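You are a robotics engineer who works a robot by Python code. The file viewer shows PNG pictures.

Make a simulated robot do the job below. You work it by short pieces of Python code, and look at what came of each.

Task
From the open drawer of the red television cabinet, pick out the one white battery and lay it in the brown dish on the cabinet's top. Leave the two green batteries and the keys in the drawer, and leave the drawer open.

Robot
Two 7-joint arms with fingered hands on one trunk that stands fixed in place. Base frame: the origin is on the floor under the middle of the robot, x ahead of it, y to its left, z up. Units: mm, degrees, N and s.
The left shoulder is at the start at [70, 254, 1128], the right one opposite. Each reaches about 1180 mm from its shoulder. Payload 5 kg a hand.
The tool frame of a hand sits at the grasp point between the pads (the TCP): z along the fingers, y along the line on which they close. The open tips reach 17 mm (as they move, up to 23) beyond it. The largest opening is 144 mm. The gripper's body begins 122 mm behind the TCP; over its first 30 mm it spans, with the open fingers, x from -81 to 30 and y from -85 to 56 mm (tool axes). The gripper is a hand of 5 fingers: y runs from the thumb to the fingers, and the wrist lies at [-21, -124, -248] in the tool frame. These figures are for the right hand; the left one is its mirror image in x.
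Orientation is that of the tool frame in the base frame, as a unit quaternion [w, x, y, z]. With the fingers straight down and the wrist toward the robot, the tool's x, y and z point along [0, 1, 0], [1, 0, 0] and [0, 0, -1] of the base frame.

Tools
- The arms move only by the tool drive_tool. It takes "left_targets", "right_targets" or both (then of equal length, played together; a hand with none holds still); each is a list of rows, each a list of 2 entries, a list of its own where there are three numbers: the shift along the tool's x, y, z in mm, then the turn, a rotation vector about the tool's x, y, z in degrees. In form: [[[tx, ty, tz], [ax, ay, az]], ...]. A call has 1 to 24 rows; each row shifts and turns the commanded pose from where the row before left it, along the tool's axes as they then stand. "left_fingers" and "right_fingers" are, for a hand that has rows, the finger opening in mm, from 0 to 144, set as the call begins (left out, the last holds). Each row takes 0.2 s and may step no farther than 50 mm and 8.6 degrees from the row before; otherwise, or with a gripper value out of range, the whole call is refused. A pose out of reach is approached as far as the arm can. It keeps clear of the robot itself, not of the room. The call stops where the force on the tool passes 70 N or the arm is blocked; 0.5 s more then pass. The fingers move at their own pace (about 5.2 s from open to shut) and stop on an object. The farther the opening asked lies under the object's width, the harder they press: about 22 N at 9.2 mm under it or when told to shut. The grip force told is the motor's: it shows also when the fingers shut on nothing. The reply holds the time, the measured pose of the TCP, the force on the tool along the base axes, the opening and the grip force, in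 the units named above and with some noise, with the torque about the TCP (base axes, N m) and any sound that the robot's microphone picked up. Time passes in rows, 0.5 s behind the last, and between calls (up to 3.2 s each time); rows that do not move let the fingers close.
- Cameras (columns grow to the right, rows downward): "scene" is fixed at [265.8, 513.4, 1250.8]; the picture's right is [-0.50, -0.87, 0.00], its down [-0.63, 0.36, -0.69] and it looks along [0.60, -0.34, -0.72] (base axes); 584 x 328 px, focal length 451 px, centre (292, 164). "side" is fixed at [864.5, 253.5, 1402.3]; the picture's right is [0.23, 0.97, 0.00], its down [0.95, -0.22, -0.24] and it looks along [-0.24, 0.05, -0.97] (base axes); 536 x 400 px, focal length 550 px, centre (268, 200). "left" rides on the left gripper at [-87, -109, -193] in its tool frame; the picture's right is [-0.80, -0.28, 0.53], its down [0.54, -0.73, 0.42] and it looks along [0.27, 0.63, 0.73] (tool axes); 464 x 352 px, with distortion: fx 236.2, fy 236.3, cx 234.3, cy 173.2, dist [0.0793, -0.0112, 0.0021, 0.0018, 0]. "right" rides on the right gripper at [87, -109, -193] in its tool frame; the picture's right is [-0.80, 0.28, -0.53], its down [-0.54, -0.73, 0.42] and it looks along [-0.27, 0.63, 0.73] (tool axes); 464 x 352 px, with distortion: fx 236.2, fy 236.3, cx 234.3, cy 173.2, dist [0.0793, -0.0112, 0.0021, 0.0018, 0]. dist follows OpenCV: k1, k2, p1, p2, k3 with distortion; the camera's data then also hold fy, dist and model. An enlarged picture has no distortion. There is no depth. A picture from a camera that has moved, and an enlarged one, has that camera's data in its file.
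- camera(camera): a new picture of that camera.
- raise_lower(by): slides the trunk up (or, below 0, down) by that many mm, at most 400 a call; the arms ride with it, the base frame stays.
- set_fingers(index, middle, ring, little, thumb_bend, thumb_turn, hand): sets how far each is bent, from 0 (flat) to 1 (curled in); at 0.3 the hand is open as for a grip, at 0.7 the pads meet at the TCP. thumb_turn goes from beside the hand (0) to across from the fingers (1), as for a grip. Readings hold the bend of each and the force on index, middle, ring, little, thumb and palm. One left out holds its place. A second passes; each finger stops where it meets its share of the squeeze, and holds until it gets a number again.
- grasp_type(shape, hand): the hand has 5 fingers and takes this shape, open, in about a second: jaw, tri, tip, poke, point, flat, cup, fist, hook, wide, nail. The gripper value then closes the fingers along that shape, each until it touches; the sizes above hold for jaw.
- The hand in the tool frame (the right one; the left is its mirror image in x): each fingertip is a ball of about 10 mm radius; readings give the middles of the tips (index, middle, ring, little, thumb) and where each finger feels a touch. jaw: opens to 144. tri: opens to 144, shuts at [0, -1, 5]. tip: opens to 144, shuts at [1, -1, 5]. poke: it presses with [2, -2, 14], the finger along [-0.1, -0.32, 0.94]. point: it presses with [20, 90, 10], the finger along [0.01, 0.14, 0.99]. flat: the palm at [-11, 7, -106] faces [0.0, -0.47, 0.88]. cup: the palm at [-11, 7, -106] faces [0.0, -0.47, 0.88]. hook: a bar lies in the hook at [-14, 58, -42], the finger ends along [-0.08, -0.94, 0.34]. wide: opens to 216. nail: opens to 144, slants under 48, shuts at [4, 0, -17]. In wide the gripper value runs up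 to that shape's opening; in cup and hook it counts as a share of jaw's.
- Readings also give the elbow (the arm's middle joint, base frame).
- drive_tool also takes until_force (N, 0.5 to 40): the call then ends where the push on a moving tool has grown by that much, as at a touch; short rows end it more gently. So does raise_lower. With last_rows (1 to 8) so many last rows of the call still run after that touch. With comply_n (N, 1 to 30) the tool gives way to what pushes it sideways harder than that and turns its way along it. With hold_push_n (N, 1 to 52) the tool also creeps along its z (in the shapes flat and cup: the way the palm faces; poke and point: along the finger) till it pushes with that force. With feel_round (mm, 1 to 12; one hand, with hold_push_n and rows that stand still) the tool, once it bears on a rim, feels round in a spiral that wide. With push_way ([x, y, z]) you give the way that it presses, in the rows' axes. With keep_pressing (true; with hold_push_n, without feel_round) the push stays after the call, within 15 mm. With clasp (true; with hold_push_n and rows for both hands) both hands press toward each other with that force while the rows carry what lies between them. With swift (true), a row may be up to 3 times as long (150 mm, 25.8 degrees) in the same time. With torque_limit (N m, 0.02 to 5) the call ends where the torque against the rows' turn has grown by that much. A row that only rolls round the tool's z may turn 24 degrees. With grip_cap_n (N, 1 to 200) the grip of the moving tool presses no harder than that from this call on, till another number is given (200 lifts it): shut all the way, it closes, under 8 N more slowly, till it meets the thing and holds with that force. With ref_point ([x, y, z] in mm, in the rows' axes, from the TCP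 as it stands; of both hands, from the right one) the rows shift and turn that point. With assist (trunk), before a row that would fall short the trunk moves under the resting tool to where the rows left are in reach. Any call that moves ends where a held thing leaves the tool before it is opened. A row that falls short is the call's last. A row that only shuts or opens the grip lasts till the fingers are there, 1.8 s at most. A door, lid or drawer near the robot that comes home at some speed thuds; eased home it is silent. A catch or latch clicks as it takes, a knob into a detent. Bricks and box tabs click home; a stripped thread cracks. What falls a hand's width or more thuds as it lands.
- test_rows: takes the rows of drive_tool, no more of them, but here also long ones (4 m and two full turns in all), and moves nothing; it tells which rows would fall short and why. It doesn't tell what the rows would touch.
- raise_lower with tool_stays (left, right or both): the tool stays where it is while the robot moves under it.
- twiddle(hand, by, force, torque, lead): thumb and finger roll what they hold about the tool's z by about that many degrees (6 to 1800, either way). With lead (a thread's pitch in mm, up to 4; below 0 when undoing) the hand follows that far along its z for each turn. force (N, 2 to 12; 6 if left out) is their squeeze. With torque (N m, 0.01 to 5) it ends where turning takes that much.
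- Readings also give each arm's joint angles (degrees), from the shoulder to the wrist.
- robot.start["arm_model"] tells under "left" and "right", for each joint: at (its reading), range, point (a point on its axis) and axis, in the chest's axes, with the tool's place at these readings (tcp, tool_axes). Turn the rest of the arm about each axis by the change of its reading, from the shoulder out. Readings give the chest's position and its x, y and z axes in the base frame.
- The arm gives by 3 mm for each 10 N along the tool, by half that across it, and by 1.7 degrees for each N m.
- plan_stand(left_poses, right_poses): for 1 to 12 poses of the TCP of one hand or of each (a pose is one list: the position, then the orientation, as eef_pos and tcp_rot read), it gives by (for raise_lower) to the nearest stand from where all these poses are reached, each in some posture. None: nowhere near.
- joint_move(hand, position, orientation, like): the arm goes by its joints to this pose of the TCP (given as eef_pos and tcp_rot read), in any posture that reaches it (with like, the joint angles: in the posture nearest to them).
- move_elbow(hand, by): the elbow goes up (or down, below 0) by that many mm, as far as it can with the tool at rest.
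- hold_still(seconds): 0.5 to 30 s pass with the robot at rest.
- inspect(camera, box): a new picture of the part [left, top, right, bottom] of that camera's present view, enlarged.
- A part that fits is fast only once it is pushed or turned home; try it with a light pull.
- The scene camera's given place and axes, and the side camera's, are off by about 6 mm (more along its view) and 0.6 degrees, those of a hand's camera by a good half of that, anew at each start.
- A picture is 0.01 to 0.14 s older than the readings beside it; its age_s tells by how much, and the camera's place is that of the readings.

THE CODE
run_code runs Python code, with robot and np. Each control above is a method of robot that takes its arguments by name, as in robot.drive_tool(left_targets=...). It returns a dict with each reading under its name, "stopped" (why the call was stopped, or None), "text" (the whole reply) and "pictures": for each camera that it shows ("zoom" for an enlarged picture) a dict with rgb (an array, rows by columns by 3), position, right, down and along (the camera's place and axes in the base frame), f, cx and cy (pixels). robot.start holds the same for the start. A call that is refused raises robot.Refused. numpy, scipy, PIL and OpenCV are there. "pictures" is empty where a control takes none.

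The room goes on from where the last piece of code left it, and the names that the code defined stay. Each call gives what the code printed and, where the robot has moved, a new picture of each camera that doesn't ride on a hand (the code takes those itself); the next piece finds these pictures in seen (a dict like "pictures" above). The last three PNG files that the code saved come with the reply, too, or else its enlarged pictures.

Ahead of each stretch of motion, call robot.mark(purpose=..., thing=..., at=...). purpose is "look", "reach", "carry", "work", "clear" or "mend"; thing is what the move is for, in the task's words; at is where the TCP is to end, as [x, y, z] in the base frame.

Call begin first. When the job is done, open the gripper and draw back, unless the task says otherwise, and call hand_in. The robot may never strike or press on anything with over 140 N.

Request:
begin()

```text
The code runs in /workdir/runs/start0.
t: 0.0
left_eef_pos: [599.2, 533.6, 809.0]
left_tcp_rot: [-0.001, 0.708, 0.706, -0.002]
left_contact_force: [-0.8, -0.4, -0.3]
left_wrist_torque: [-0.01, -0.01, -0.02]
left_opening: 143.5
left_gripper_force: 0.2
left_shape: jaw
left_bend: [0.3, 0.3, 0.3, 0.3, 0.3, 0.97]
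left_finger forces: [0.0, 0.0, 0.1, 0.1, 0.1, 0.0]
left_fingertips: [[-9.0, 80.9, 4.3], [16.0, 81.6, 5.9], [38.6, 83.2, 0.5], [60.9, 79.8, -25.5], [0.6, -83.2, 2.4]]
left_joint angles: [2.6, 46.3, 20.0, 121.2, 48.9, -90.7, 9.9]
left_elbow: [116.7, 601.4, 815.7]
right_eef_pos: [832.5, 38.6, 707.7]
right_tcp_rot: [-0.001, 0.706, 0.708, -0.001]
right_contact_force: [0.2, 1.4, 0.0]
right_wrist_torque: [-0.01, -0.01, -0.02]
right_opening: 143.8
right_gripper_force: 0.1
right_shape: jaw
right_bend: [0.3, 0.3, 0.3, 0.3, 0.3, 0.97]
right_finger forces: [0.0, 0.0, 0.1, 0.1, 0.0, 0.1]
right_fingertips: [[9.3, 81.8, 5.0], [-16.1, 82.2, 6.0], [-38.6, 83.5, -0.3], [-61.5, 79.5, -25.5], [-0.2, -83.2, 3.2]]
right_joint angles: [53.1, 12.5, -57.8, 85.8, 20.1, -84.2, 54.3]
right_elbow: [453.4, -326.9, 865.5]
trunk travel left (down, up): [-225.0, 715.0]
chest position: [5.2, 2.5, 1127.4]
chest axes: [[1.0, 0.0004, -0.005], [-0.0004, 1.0, -0.0023], [0.005, 0.0023, 1.0]]
at 0 s; pictures: scene, side
```

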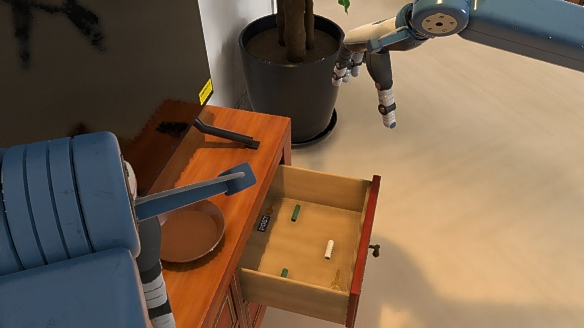

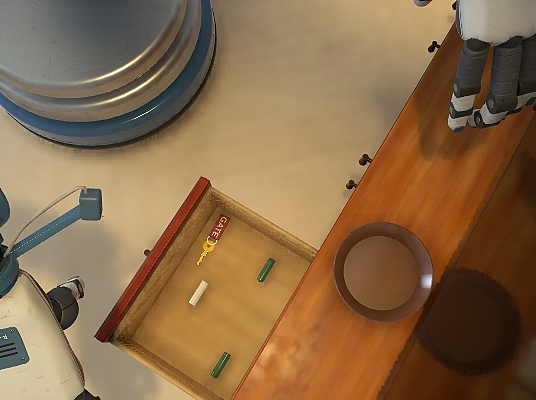

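```python
from PIL import Image
import json
print(robot.start.keys())
for k,v in robot.start['pictures'].items():
    print(k,{a:b for a,b in v.items() if a!='rgb'})
print(robot.start['arm_model'])
def save(p,name,s=1):
    im=Image.fromarray(p['rgb'].astype(np.uint8))
    if s!=1: im=im.resize((int(im.width*s),int(im.height*s)),Image.LANCZOS)
    im.save(name)
z1=robot.inspect(camera='side',box=[80,165,340,400])['pictures']['zoom']
z2=robot.inspect(camera='scene',box=[225,150,400,328])['pictures']['zoom']
for z in (z1,z2): print(z['rgb'].shape,{a:b for a,b in z.items() if a!='rgb'})
save(z1,'z1.png');save(z2,'z2.png')
```

```text
dict_keys(['stopped', 'text', 't', 'left_eef_pos', 'left_tcp_rot', 'left_contact_force', 'left_wrist_torque', 'left_opening', 'left_gripper_force', 'left_shape', 'left_bend', 'left_finger forces', 'left_fingertips', 'left_joint angles', 'left_elbow', 'right_eef_pos', 'right_tcp_rot', 'right_contact_force', 'right_wrist_torque', 'right_opening', 'right_gripper_force', 'right_shape', 'right_bend', 'right_finger forces', 'right_fingertips', 'right_joint angles', 'right_elbow', 'trunk travel left (down, up)', 'chest position', 'chest axes', 'pictures', 'arm_model'])
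scene {'position': array([ 265.8,  513.4, 1250.8]), 'right': array([-0.4967, -0.8679,  0.    ]), 'down': array([-0.6251,  0.3577, -0.6937]), 'along': array([ 0.6021, -0.3446, -0.7202]), 'f': 450.6, 'cx': 292.0, 'cy': 164.0, 'age_s': 0.018}
right {'position': array([724.3, 123.6, 901.3]), 'right': array([ 0.2848, -0.7957,  0.5344]), 'down': array([-0.7254, -0.5434, -0.4225]), 'along': array([ 0.6266, -0.2674, -0.732 ]), 'f': 236.2, 'cx': 234.3, 'cy': 173.2, 'fy': 236.3, 'dist': array([ 0.0793, -0.0112,  0.0021,  0.0018,  0.    ]), 'model': 'radial', 'age_s': 0.023}
left {'position': array([ 490.2,  446. , 1002.6]), 'right': array([-0.2854, -0.7974, -0.5316]), 'down': array([-0.7272,  0.5416, -0.4219]), 'along': array([ 0.6244,  0.2662, -0.7345]), 'f': 236.2, 'cx': 234.3, 'cy': 173.2, 'fy': 236.3, 'dist': array([ 0.0793, -0.0112,  0.0021,  0.0018,  0.    ]), 'model': 'radial', 'age_s': 0.047}
side {'position': array([ 864.5,  253.5, 1402.3]), 'right': array([0.2259, 0.9741, 0.    ]), 'down': array([ 0.9452, -0.2192, -0.2419]), 'along': array([-0.2357,  0.0547, -0.9703]), 'f': 549.5, 'cx': 268.0, 'cy': 200.0, 'age_s': 0.026}
{'left': {'at': [2.62, 46.34, 19.98, 121.19, 48.86, -90.71, 9.94], 'range': [[-66.0, 170.0], [-23.0, 147.0], [-147.0, 147.0], [2.0, 144.0], [-164.0, 164.0], [-115.0, 115.0], [-172.0, 172.0]], 'point': [[64.3, 169.1, 1.1], [64.3, 251.2, 1.3], [69.2, 353.0, -95.2], [113.3, 598.7, -310.2], [238.2, 600.8, -241.4], [465.6, 549.6, -62.5], [499.0, 549.7, -106.2]], 'axis': [[0.0, -1.0, -0.0023], [0.9987, -0.0001, 0.0508], [-0.0351, -0.725, 0.6878], [0.3759, -0.6473, -0.6631], [-0.774, 0.1742, -0.6088], [-0.1365, -0.9847, -0.1082], [-0.6087, -0.0028, 0.7934]], 'slides': [False, False, False, False, False, False, False], 'tcp': [592.0, 529.1, -309.7], 'tool_axes':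 [[-0.0004, 1.0, 0.0032], [1.0, 0.0003, 0.0087], [0.0087, 0.0032, -1.0]]}, 'right': {'at': [53.06, 12.47, -57.83, 85.79, 20.11, -84.24, 54.34], 'range': [[-66.0, 170.0], [-23.0, 147.0], [-147.0, 147.0], [2.0, 144.0], [-164.0, 164.0], [-115.0, 115.0], [-172.0, 172.0]], 'point': [[64.3, -174.2, 0.4], [64.3, -256.3, 0.2], [174.3, -286.4, -81.7], [447.3, -327.7, -261.6], [545.5, -225.6, -244.7], [698.5, 11.7, -163.5], [732.0, 11.8, -207.1]], 'axis': [[0.0, -1.0, -0.0023], [-0.5969, 0.0018, -0.8023], [0.7834, -0.2146, -0.5833], [0.4131, -0.5216, 0.7466], [0.5207, 0.8078, 0.2762], [0.6448, -0.5842, 0.4929], [0.609, 0.003, -0.7932]], 'slides': [False, False, False, False, False, False, False], 'tcp': [825.0, 33.9, -410.5], 'tool_axes': [[-0.0007, 1.0, 0.0033], [1.0, 0.0006, 0.009], [0.009, 0.0033, -1.0]]}}
(400, 536, 3) {'position': array([ 864.5,  253.5, 1402.3]), 'right': array([0.2259, 0.9741, 0.    ]), 'down': array([ 0.9452, -0.2192, -0.2419]), 'along': array([-0.2357,  0.0547, -0.9703]), 'f': 935.3, 'cx': 366.7, 'cy': 59.6, 'age_s': 0.026}
(328, 584, 3) {'position': array([ 265.8,  513.4, 1250.8]), 'right': array([-0.4967, -0.8679,  0.    ]), 'down': array([-0.6251,  0.3577, -0.6937]), 'along': array([ 0.6021, -0.3446, -0.7202]), 'f': 830.3, 'cx': 254.2, 'cy': 25.8, 'age_s': 0.018}
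at 0 s; pictures: z1.png, z2.png
```

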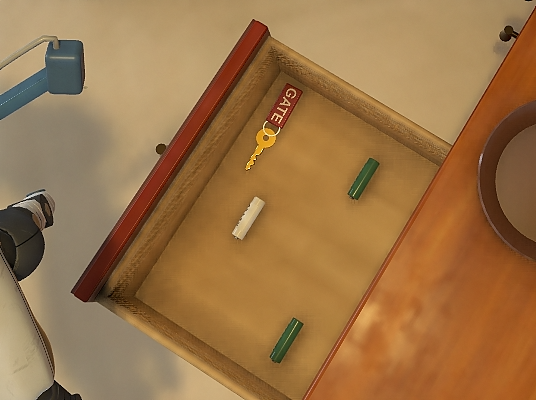

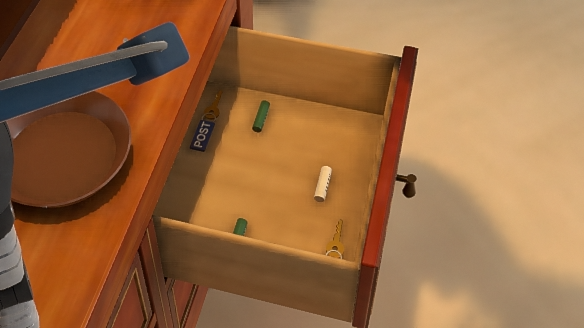

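```python
z3=robot.inspect(camera='side',box=[155,260,245,327])['pictures']['zoom']
z4=robot.inspect(camera='scene',box=[282,222,379,277])['pictures']['zoom']
for z in (z3,z4): print(z['rgb'].shape,{a:b for a,b in z.items() if a!='rgb'})
r0=robot.camera(camera='right')['pictures']['right']
l0=robot.camera(camera='left')['pictures']['left']
save(z3,'z3.png',2);save(z4,'z4.png',2)
Image.fromarray(np.hstack([l0['rgb'],r0['rgb']]).astype(np.uint8)).resize((464*4,352*2),Image.LANCZOS).save('h.png')
```

```text
(400, 536, 3) {'position': array([ 864.5,  253.5, 1402.3]), 'right': array([0.2259, 0.9741, 0.    ]), 'down': array([ 0.9452, -0.2192, -0.2419]), 'along': array([-0.2357,  0.0547, -0.9703]), 'f': 3272.6, 'cx': 673.0, 'cy': -356.8, 'age_s': 0.026}
(328, 584, 3) {'position': array([ 265.8,  513.4, 1250.8]), 'right': array([-0.4967, -0.8679,  0.    ]), 'down': array([-0.6251,  0.3577, -0.6937]), 'along': array([ 0.6021, -0.3446, -0.7202]), 'f': 2687.1, 'cx': 62.4, 'cy': -345.9, 'age_s': 0.018}
at 0 s; pictures: z3.png, z4.png, h.png
```

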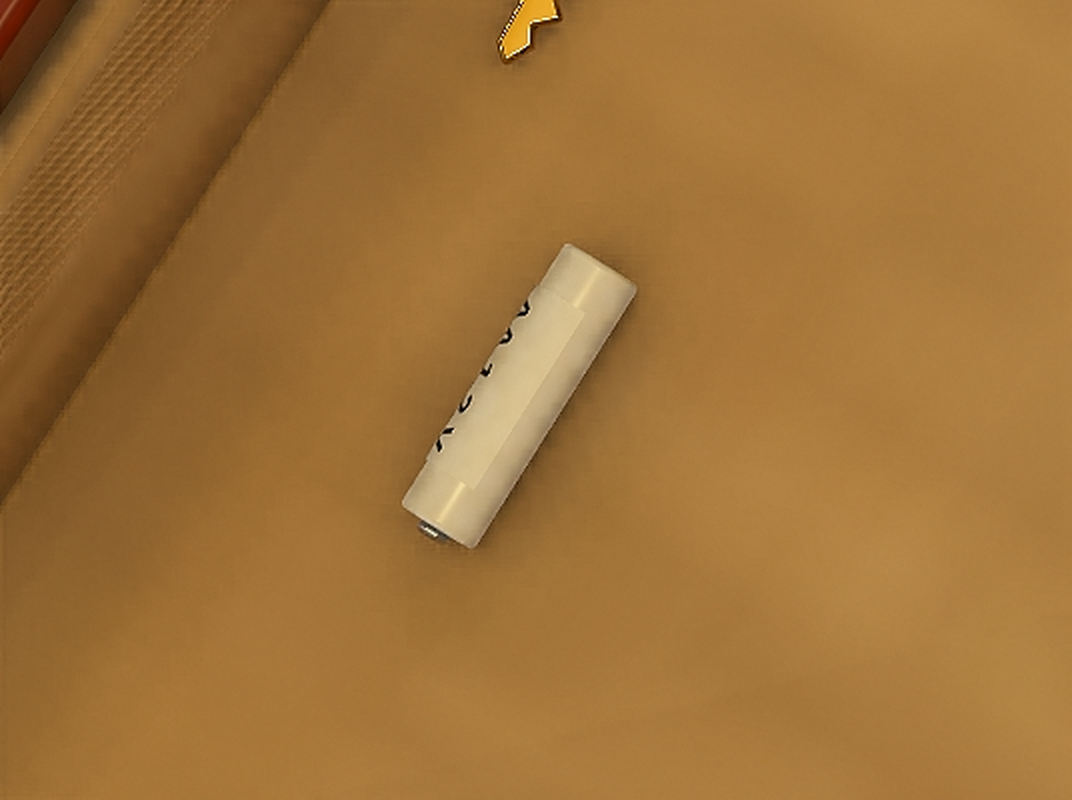

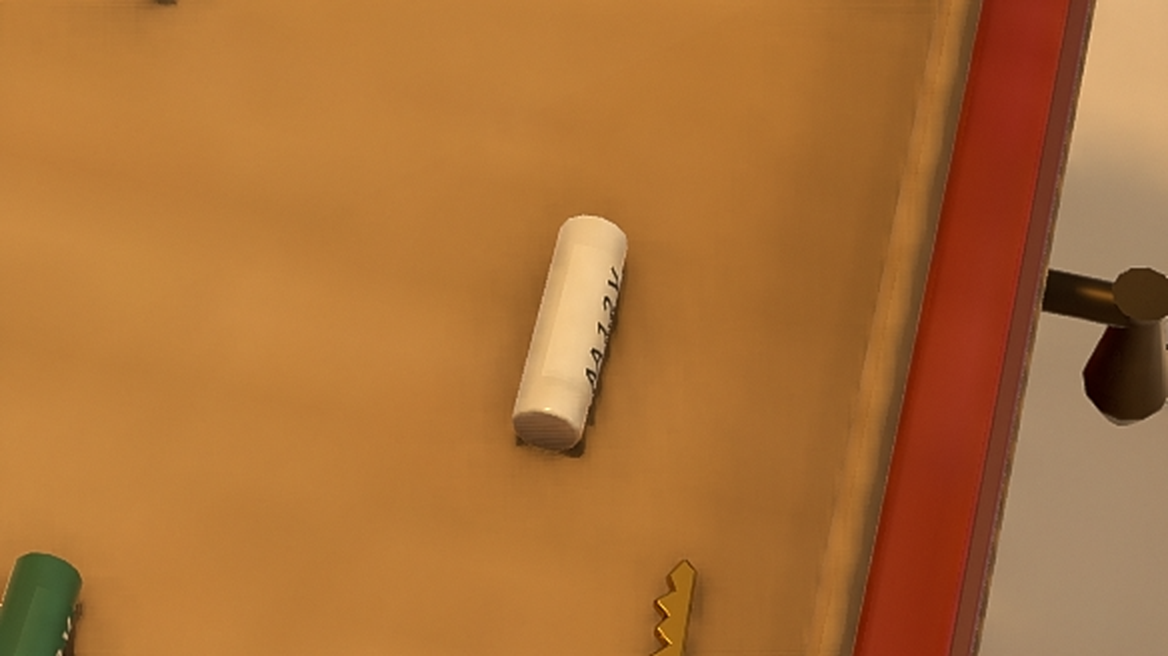

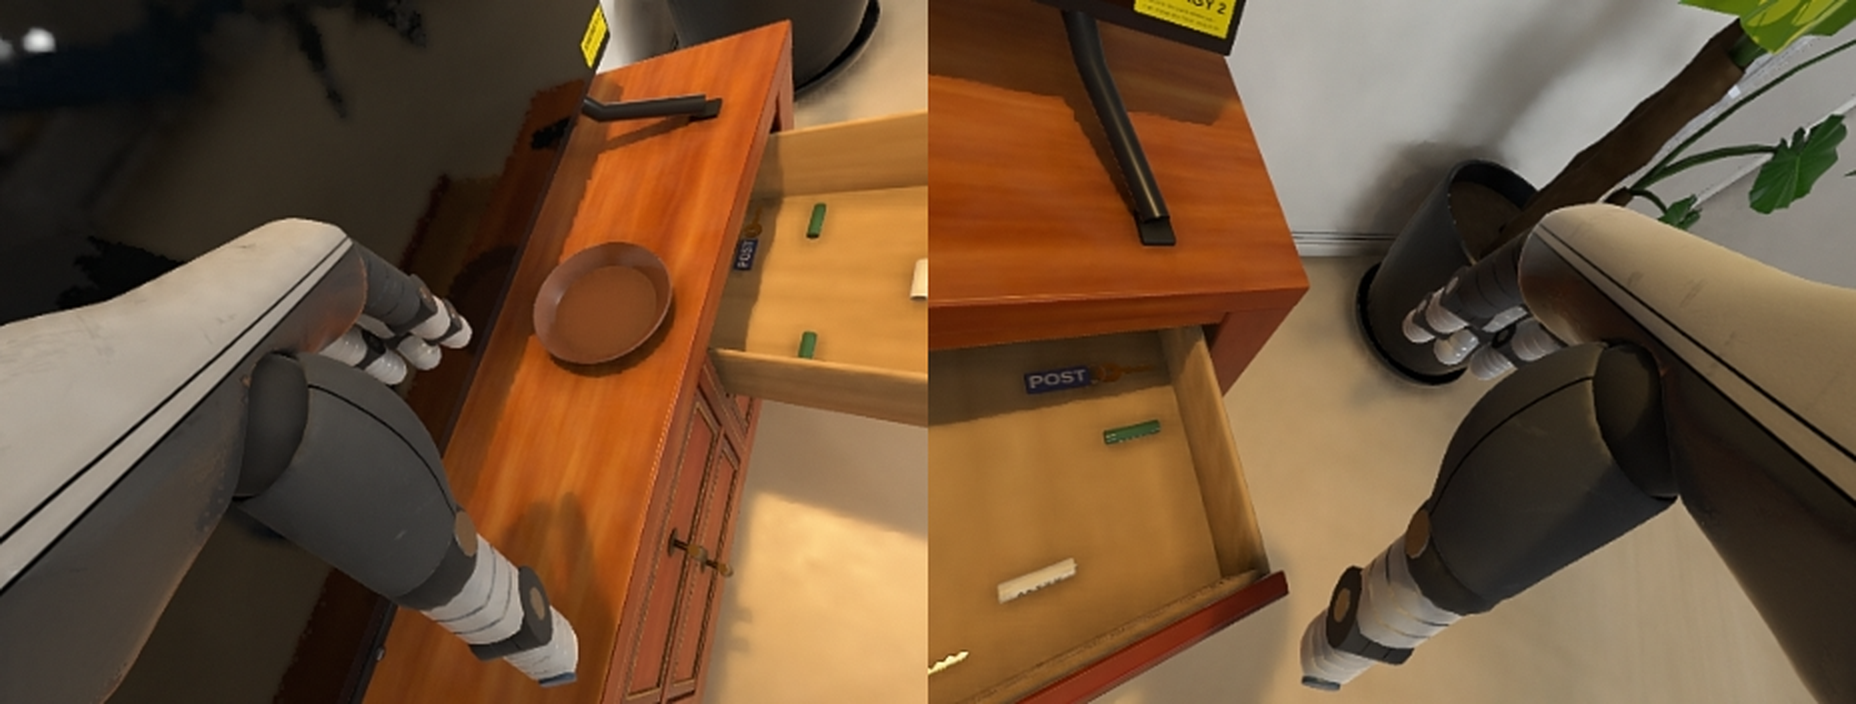

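```python
z5=robot.inspect(camera='right',box=[0,250,110,333])['pictures']['zoom']
z6=robot.inspect(camera='right',box=[0,130,292,352])['pictures']['zoom']
z7=robot.inspect(camera='left',box=[240,50,464,220])['pictures']['zoom']
for z in (z5,z6,z7): print(z['rgb'].shape,{a:b for a,b in z.items() if a!='rgb'})
save(z5,'z5.png',2);save(z6,'z6.png',2);save(z7,'z7.png',2)
```

```text
(354, 464, 3) {'position': array([724.3, 123.6, 901.3]), 'right': array([ 0.2848, -0.7957,  0.5344]), 'down': array([-0.7254, -0.5434, -0.4225]), 'along': array([ 0.6266, -0.2674, -0.732 ]), 'f': 1043.1, 'cx': 981.2, 'cy': -316.8, 'age_s': 0.023}
(354, 464, 3) {'position': array([724.3, 123.6, 901.3]), 'right': array([ 0.2848, -0.7957,  0.5344]), 'down': array([-0.7254, -0.5434, -0.4225]), 'along': array([ 0.6266, -0.2674, -0.732 ]), 'f': 392.1, 'cx': 368.3, 'cy': 71.1, 'age_s': 0.023}
(354, 464, 3) {'position': array([ 490.2,  446. , 1002.6]), 'right': array([-0.2854, -0.7974, -0.5316]), 'down': array([-0.7272,  0.5416, -0.4219]), 'along': array([ 0.6244,  0.2662, -0.7345]), 'f': 499.4, 'cx': -2.0, 'cy': 255.8, 'age_s': 0.047}
at 0 s; pictures: z5.png, z6.png, z7.png
```

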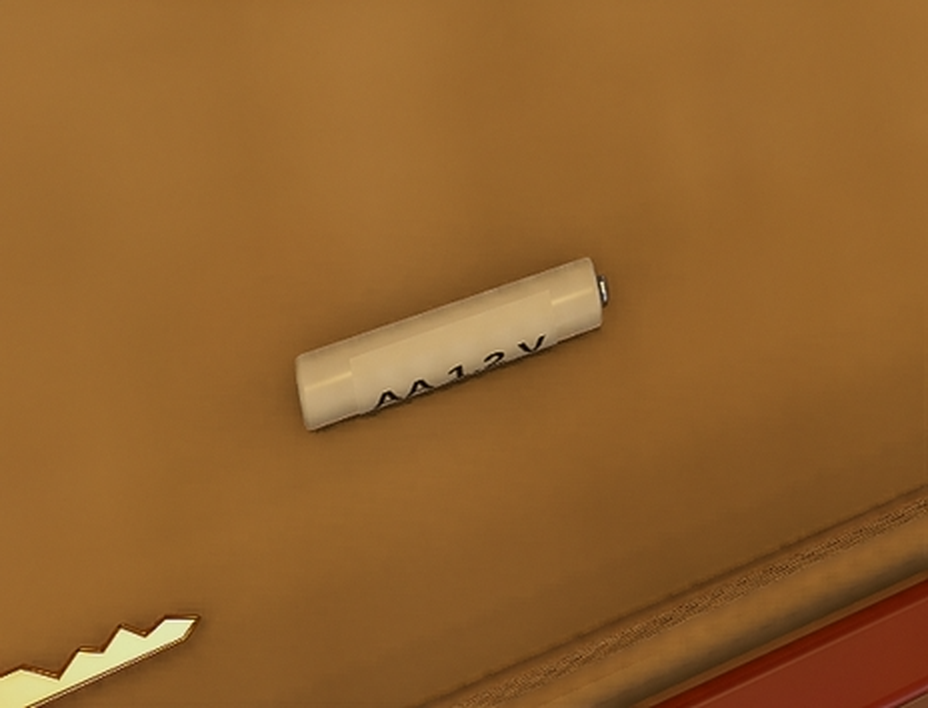

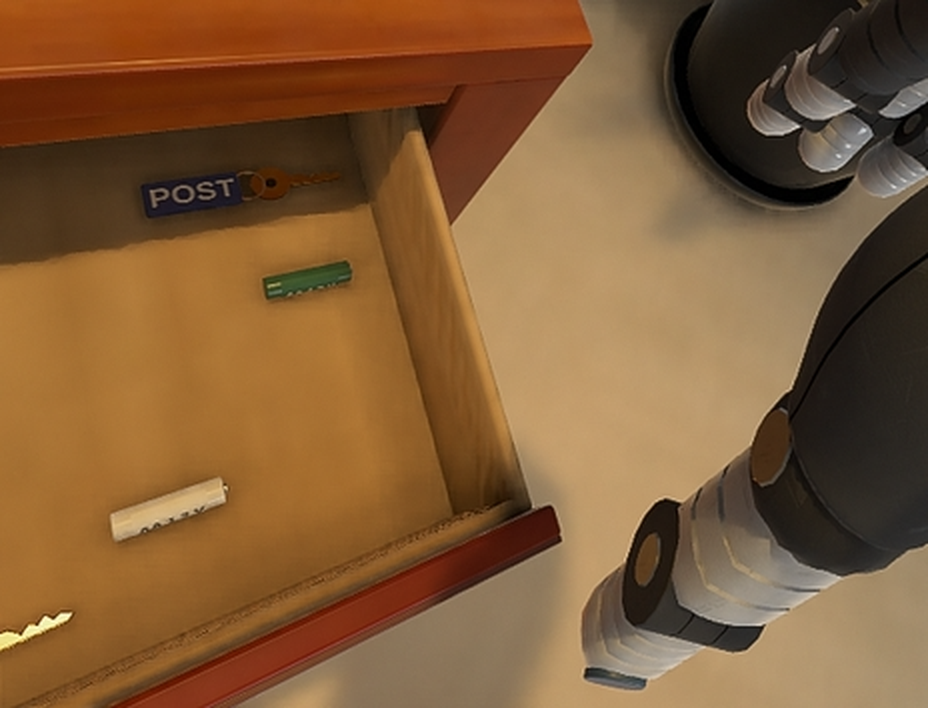

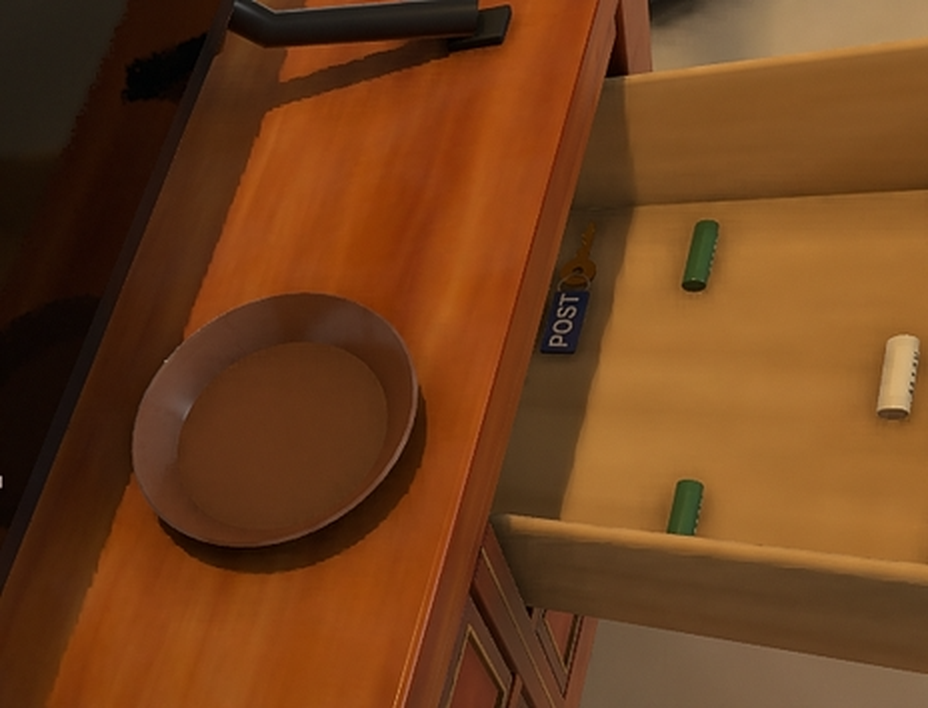

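```python
np.set_printoptions(precision=1,suppress=True)
def ray(p,u,v,s=1):
    u=u/s;v=v/s
    d=p['along']+p['right']*(u-p['cx'])/p['f']+p['down']*(v-p['cy'])/p['f']
    return np.array(p['position'],float),d/np.linalg.norm(d)
def tri(*rs):
    A=np.zeros((3,3));b=np.zeros(3)
    for o,d in rs:
        M=np.eye(3)-np.outer(d,d);A+=M;b+=M@o
    x=np.linalg.solve(A,b)
    return x,np.array([np.linalg.norm(np.cross(x-o,d)) for o,d in rs])
def onz(r,z):
    o,d=r;return o+d*(z-o[2])/d[2]
def proj(p,X):
    d=np.array(X)-p['position']
    return np.array([p['cx']+p['f']*(d@p['right'])/(d@p['along']),p['cy']+p['f']*(d@p['down'])/(d@p['along'])])
# battery ends (axis)
neg=[ray(z3,603,265,2),ray(z4,547,430,2),ray(z5,303,393,2),ray(z7,893,411,2)]
pos=[ray(z3,438,525,2),ray(z4,595,234,2),ray(z5,597,292,2),ray(z7,904,342,2)]
for n,r in(('neg',neg),('pos',pos)):
    print(n,tri(*r), tri(*r[:2]), tri(*r[2:]))
print('keytip',tri(ray(z3,505,63,2),ray(z4,686,560,2),ray(z5,199,617,2)))
print('green far',tri(ray(z1,286,340),ray(z2,261,116),ray(z6,308,280,2),ray(z7,700,256,2)))
print('green near',tri(ray(z1,354,197),ray(z2,242,221),ray(z7,690,484,2)))
print('front panel far top outer',tri(ray(z1,71,292),ray(z2,418,48),ray(z6,553,505,2)))
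print('front panel near top outer',tri(ray(z1,253,20),ray(z2,379,267)))
print('front panel near top inner',tri(ray(z1,268,27),ray(z2,360,264)))
print('floor far front',tri(ray(z1,135,296),ray(z2,384,115),ray(z6,452,516,2)))
print('cab top corner',tri(ray(robot.start['pictures']['scene'],291,118),ray(z6,591,44,2)))
print('near side/ cab',tri(ray(z2,160,218),ray(z7,500,516,2)))
print('POST',tri(ray(z2,203,135),ray(z7,565,320,2),ray(z6,192,194,2)))
```

```text
neg (array([737.1, 158.6, 331.9]), array([ 0.6, 12. ,  7.8,  5.9])) (array([733.3, 153.9, 319.6]), array([4.7, 4.7])) (array([740.4, 162.7, 343.6]), array([1.8, 1.8]))
pos (array([772. , 123.8, 328.7]), array([ 1.1, 11.4,  7.8,  5. ])) (array([768.3, 119.2, 318.2]), array([4.7, 4.7])) (array([775.1, 127.9, 338.3]), array([2.1, 2.1]))
keytip (array([698.8, 149. , 320.6]), array([0.5, 9.2, 8.8]))
green far (array([894. , 155.3, 330.2]), array([ 0.7, 13.8, 10.1,  4.6]))
green near (array([757.2, 259.2, 329.3]), array([4.2, 9.5, 7.5]))
front panel far top outer (array([804. , -27.9, 451.5]), array([ 6.6, 12.5, 18.7]))
front panel near top outer (array([564.6, 197.1, 457.7]), array([3.2, 3.2]))
front panel near top inner (array([576.4, 211.8, 458.7]), array([2.3, 2.3]))
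floor far front (array([810.5,  -3.7, 312.4]), array([2.3, 6.6, 7.2]))
cab top corner (array([1015.2,   96.7,  539.9]), array([13.9, 13.9]))
near side/ cab (array([803.7, 350.3, 335. ]), array([7.7, 7.7]))
POST (array([905.6, 241.9, 333. ]), array([15.7,  4.7, 11.4]))
at 0 s; pictures: none, as the robot has not moved
```

```python
a1=robot.inspect(camera='side',box=[268,180,536,380])['pictures']['zoom']
a2=robot.inspect(camera='scene',box=[130,90,400,328])['pictures']['zoom']
a3=robot.inspect(camera='scene',box=[300,0,480,140])['pictures']['zoom']
save(a1,'a1.png',2);save(a2,'a2.png',2);save(a3,'a3.png',2)
```

```text
at 0 s; pictures: a1.png, a2.png, a3.png
```

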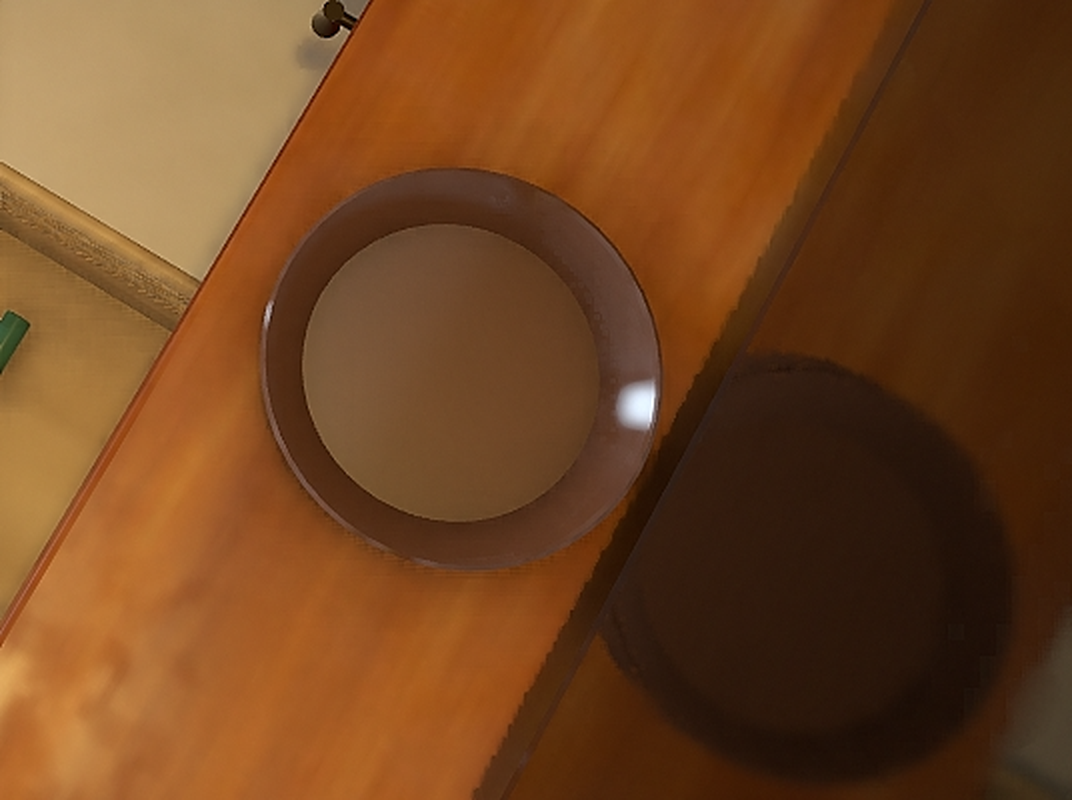

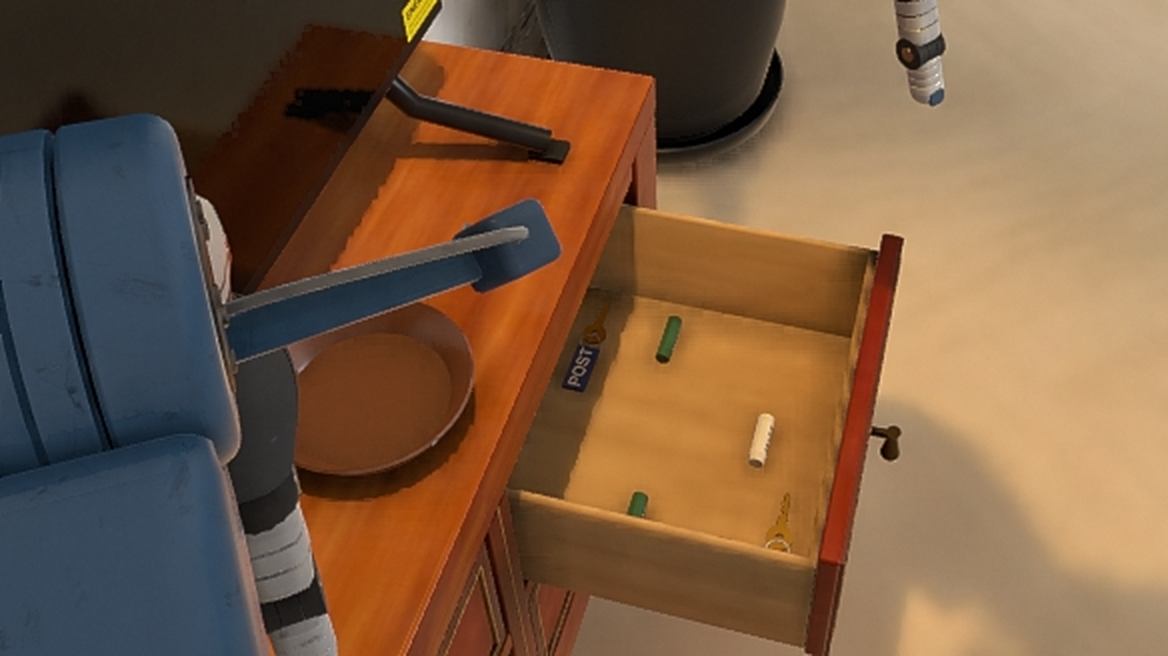

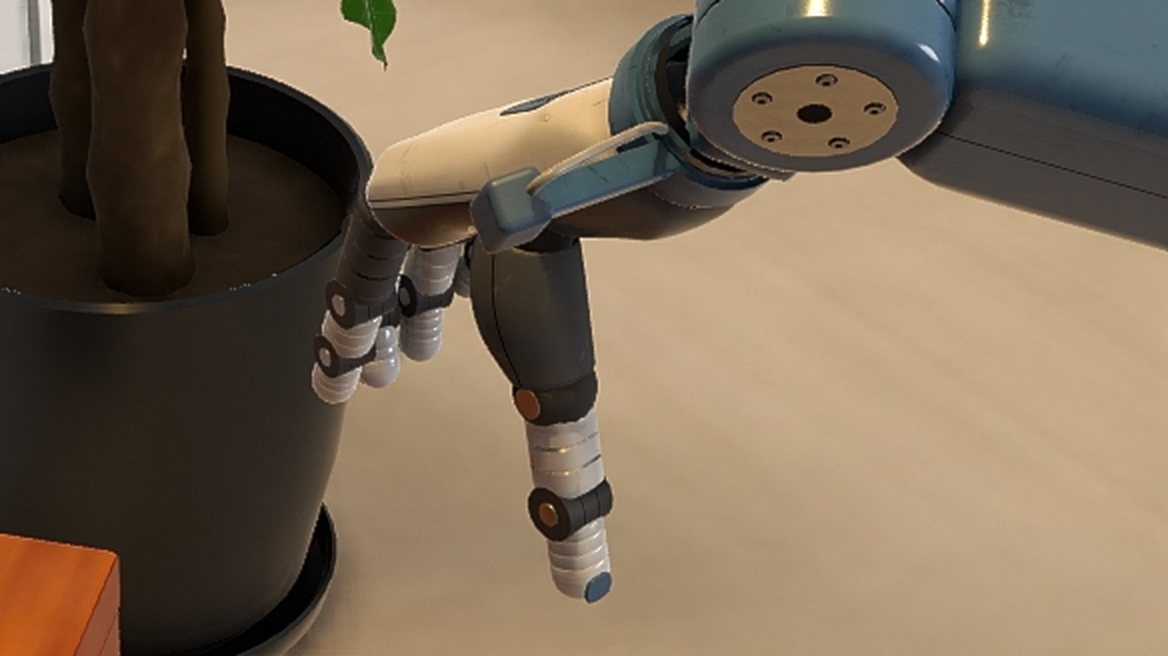

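```python
from scipy.spatial.transform import Rotation as Ro
from PIL import ImageDraw
def RM(q): return Ro.from_quat([q[1],q[2],q[3],q[0]]).as_matrix()
def Q(R):
    q=Ro.from_matrix(R).as_quat(); return [float(q[3]),float(q[0]),float(q[1]),float(q[2])]
S=robot.start
def tips(S,h): return np.array(S[h+'_eef_pos'])+np.array(S[h+'_fingertips'])@RM(S[h+'_tcp_rot']).T
def over(p,pts,name,s=2,rad=10):
    im=Image.fromarray(p['rgb'].astype(np.uint8));im=im.resize((im.width*s,im.height*s),Image.LANCZOS)
    d=ImageDraw.Draw(im)
    for X in pts:
        u,v=proj(p,X)*s; r=rad*p['f']*s/((X-p['position'])@p['along'])
        if r>0: d.ellipse([u-r,v-r,u+r,v+r],outline=(0,255,0))
        print(name,np.array([u,v,r]))
    im.save(name)
a4=robot.inspect(camera='side',box=[416,55,536,145])['pictures']['zoom']
a5=robot.inspect(camera='side',box=[0,250,120,340])['pictures']['zoom']
over(a3,tips(S,'right'),'o1.png');over(a4,tips(S,'left'),'o2.png');over(a5,tips(S,'right'),'o3.png')
```

```text
o1.png [307.2 341.1  22.3]
o1.png [353.6 326.2  22.1]
o1.png [394.1 298.9  22. ]
o1.png [446.3 240.8  22.3]
o1.png [553.7 535.8  24.9]
o2.png [389.6 607.4  76.5]
o2.png [569.  577.1  76.2]
o2.png [753.6 536.5  76.7]
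o2.png [999.2 394.8  79.6]
o2.png [ 100.  -497.9   72.3]
o3.png [ 976.6 1501.2   74.4]
o3.png [ 791.9 1549.4   74.5]
o3.png [ 610.2 1608.5   75.4]
o3.png [ 357.9 1653.1   78.4]
o3.png [718.5 310.9  70.6]
at 0 s; pictures: o1.png, o2.png, o3.png
```

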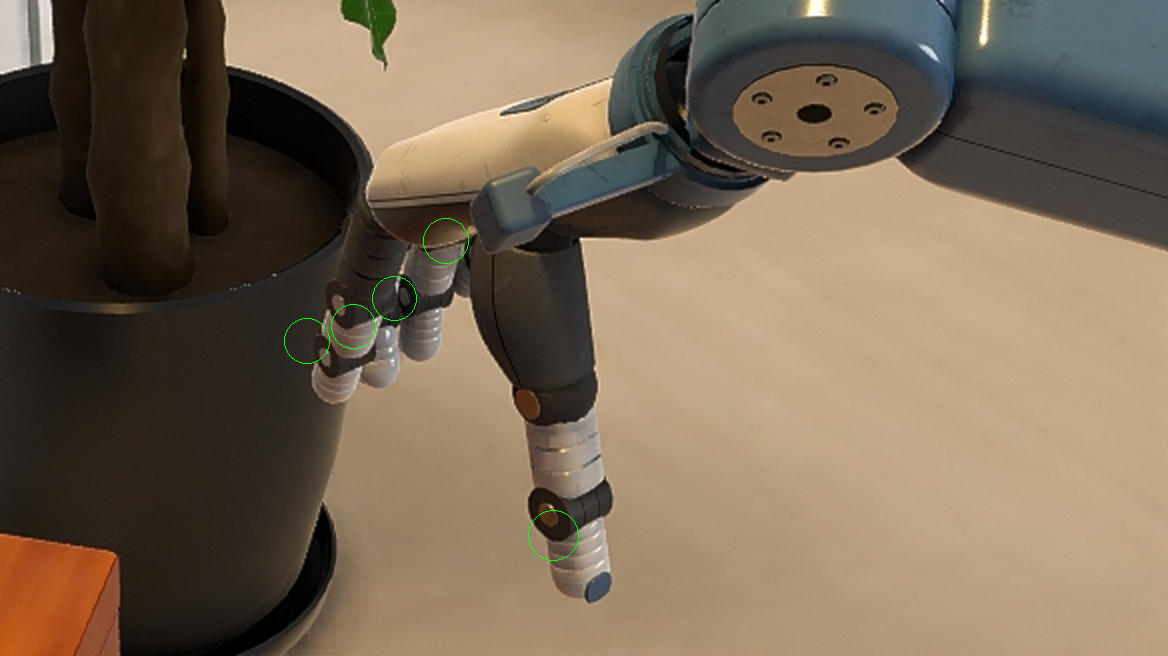

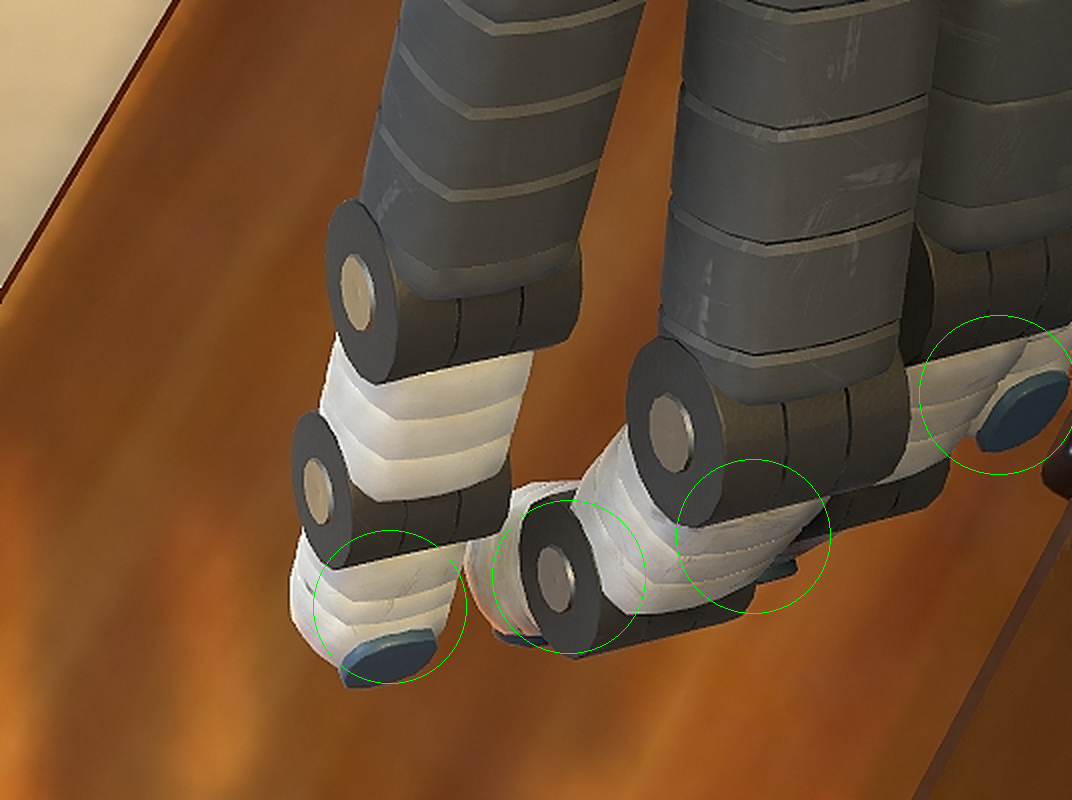

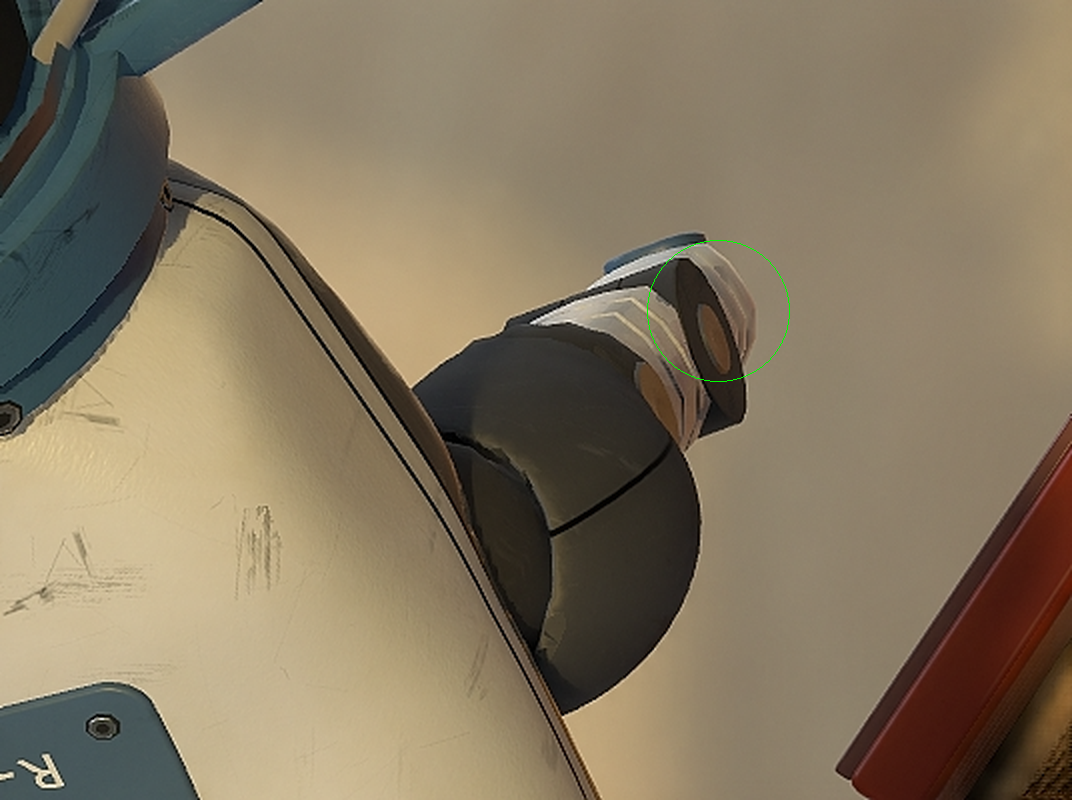

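```python
from scipy.optimize import least_squares
cams=['side','scene','right','left']
for p in (z1,z3,a1,a4,a5,S['pictures']['side']): p['cam']='side'
for p in (z2,z4,a2,a3,S['pictures']['scene']): p['cam']='scene'
for p in (z5,z6): p['cam']='right'
z7['cam']='left'
def corr(p,c):
    # c: 6 params in camera axes
    B=np.array([p['right'],p['down'],p['along']]).T
    B2=B@Ro.from_rotvec(np.radians(c[3:])).as_matrix()
    q=dict(p);q['position']=p['position']+B@c[:3];q['right'],q['down'],q['along']=B2.T
    return q
obs={
'neg':[(z3,603,265,2),(z4,547,430,2),(z5,305,392,2),(z7,893,411,2)],
'pos':[(z3,438,525,2),(z4,595,234,2),(z5,595,292,2),(z7,904,343,2)],
'keytip':[(z3,505,63,2),(z4,686,560,2),(z5,199,617,2)],
'g1':[(z1,286,340,1),(z2,261,116,1),(z6,308,280,2),(z7,700,256,2)],
'g2':[(z1,354,196,1),(z2,242,222,1),(z7,690,486,2)],
'ff':[(z1,135,296,1),(z2,384,115,1),(z6,452,516,2)],
'corner':[(a2,655,77,2),(z6,591,44,2)],
'post':[(z2,203,135,1),(z7,565,320,2),(z6,192,194,2)],
'pn_in':[(z1,268,27,1),(z2,360,264,1)],
'pn_out':[(z1,253,20,1),(z2,379,267,1)],
}
tr=tips(S,'right');tl=tips(S,'left')
ctrl=[(tr[0],a3,334,382,2),(tr[1],a3,379,367,2),(tr[2],a3,421,340,2),(tr[4],a3,580,575,2),(tl[0],a4,372,603,2),(tl[1],a4,545,568,2),(tr[4],a5,678,312,2)]
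names=list(obs)
def solve():
    names=list(obs)
    def res(x):
        C=dict(zip(cams,x[:24].reshape(4,6)));P=dict(zip(names,x[24:].reshape(-1,3)))
        r=[]
        for c in cams:
            k=1 if c in('side','scene') else .55
            r+=list(C[c]/(k*np.array([4,4,8,.45,.45,.45])))
        def e(X,p,u,v,s,sig):
            q=corr(p,C[p['cam']]);dep=(X-q['position'])@q['along']
            return list((proj(q,X)-np.array([u,v])/s)*dep/p['f']/sig)
        for n in names:
            for p,u,v,s in obs[n]:
                dep=(P[n]-p['position'])@p['along']
                r+=e(P[n],p,u,v,s,0.4+dep/p['f']*0.7)
        for X,p,u,v,s in ctrl: r+=e(X,p,u,v,s,1.5)
        r+=[(P['neg'][2]-P['pos'][2])/.3,(P['g1'][2]-P['pos'][2])/.5,(P['g2'][2]-P['pos'][2])/.5]
        return np.array(r)
    x0=np.concatenate([np.zeros(24)]+[tri(*[ray(*o) for o in obs[n]])[0] for n in names])
    s=least_squares(res,x0,loss='soft_l1',f_scale=2)
    cov=np.linalg.inv(s.jac.T@s.jac);sd=np.sqrt(np.diag(cov))[24:].reshape(-1,3)
    C=dict(zip(cams,s.x[:24].reshape(4,6)));P=dict(zip(names,s.x[24:].reshape(-1,3)))
    for c in cams: print(c,np.round(C[c],2).tolist())
    for n,d in zip(names,sd): print(n,P[n],d)
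    print(s.cost,np.abs(s.fun).max(),np.linalg.norm(P['neg']-P['pos']))
    return C,P
C,P=solve()
def cr(p,u,v,s=1): return ray(corr(p,C[p['cam']]),u,v,s)
print('dish floor',tri(cr(a1,451,372,2),cr(z7,283,436,2),cr(a2,370,400,2)))
print('dish rim',tri(cr(a1,461,369,2),cr(z7,275,420,2)))
```

```text
side [3.31, 0.22, 3.42, -0.01, 0.03, 0.09]
scene [-2.27, -3.76, -7.3, 0.8, -0.68, 0.24]
right [-1.91, 0.62, 1.47, 0.02, -0.24, -0.1]
left [-1.26, -1.06, -0.48, 0.18, -0.14, -0.18]
neg [740.1 164.7 352.3] [1.7 1.6 4.7]
pos [773.8 131.4 352.3] [1.8 1.7 4.7]
keytip [704.  155.7 348.1] [1.7 1.6 4.9]
g1 [893.2 161.9 352.3] [2.3 1.7 4.7]
g2 [759.9 266.2 352.3] [1.9 1.5 4.7]
ff [810.6  10.9 349.4] [2.1 2.4 5.4]
corner [1019.1  103.   551.7] [5.6 2.4 6.1]
post [906.4 246.4 350.8] [2.8 1.6 5.5]
pn_in [586.  219.5 480.8] [1.6 1.6 4.4]
pn_out [574.4 205.1 479.7] [1.6 1.5 4.4]
10.698818691176326 1.7811550105832552 47.30825942937807
dish floor (array([810.9, 446.1, 552.5]), array([1.3, 2.1, 0.9]))
dish rim (array([811.3, 445.5, 567.7]), array([2.5, 2.5]))
at 0 s; pictures: none, as the robot has not moved
```

```python
Rr=RM(S['right_tcp_rot']);pr=np.array(S['right_eef_pos'])
for n,o in {'IP':[(a3,548,514,2),(a5,715,338,2),(z6,648,560,2)],'MCP':[(a3,527,403,2),(a5,655,395,2),(z6,771,447,2)],
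 'iDIP':[(a3,323,355,2),(z6,778,77,2)],'iPIP':[(a3,338,304,2),(z6,828,42,2)]}.items():
    X,e=tri(*[cr(*k) for k in o]);print(n,Rr.T@(X-pr),e)
b1=robot.inspect(camera='side',box=[165,168,265,243])['pictures']['zoom'];b1['cam']='side'
b2=robot.inspect(camera='side',box=[85,285,185,360])['pictures']['zoom'];b2['cam']='side'
b3=robot.inspect(camera='scene',box=[310,165,410,221])['pictures']['zoom'];b3['cam']='scene'
save(b1,'b1.png',2);save(b2,'b2.png',2);save(b3,'b3.png',2)
```

```text
IP [ 12.7 -74.4 -27.3] [1.2 0.2 1.4]
MCP [ 19.7 -61.1 -75.2] [1.7 0.5 1.3]
iDIP [ 15.1  82.4 -10.3] [0.9 0.9]
iPIP [ 16.8  72.2 -43.4] [0.3 0.3]
at 0 s; pictures: b1.png, b2.png, b3.png
```

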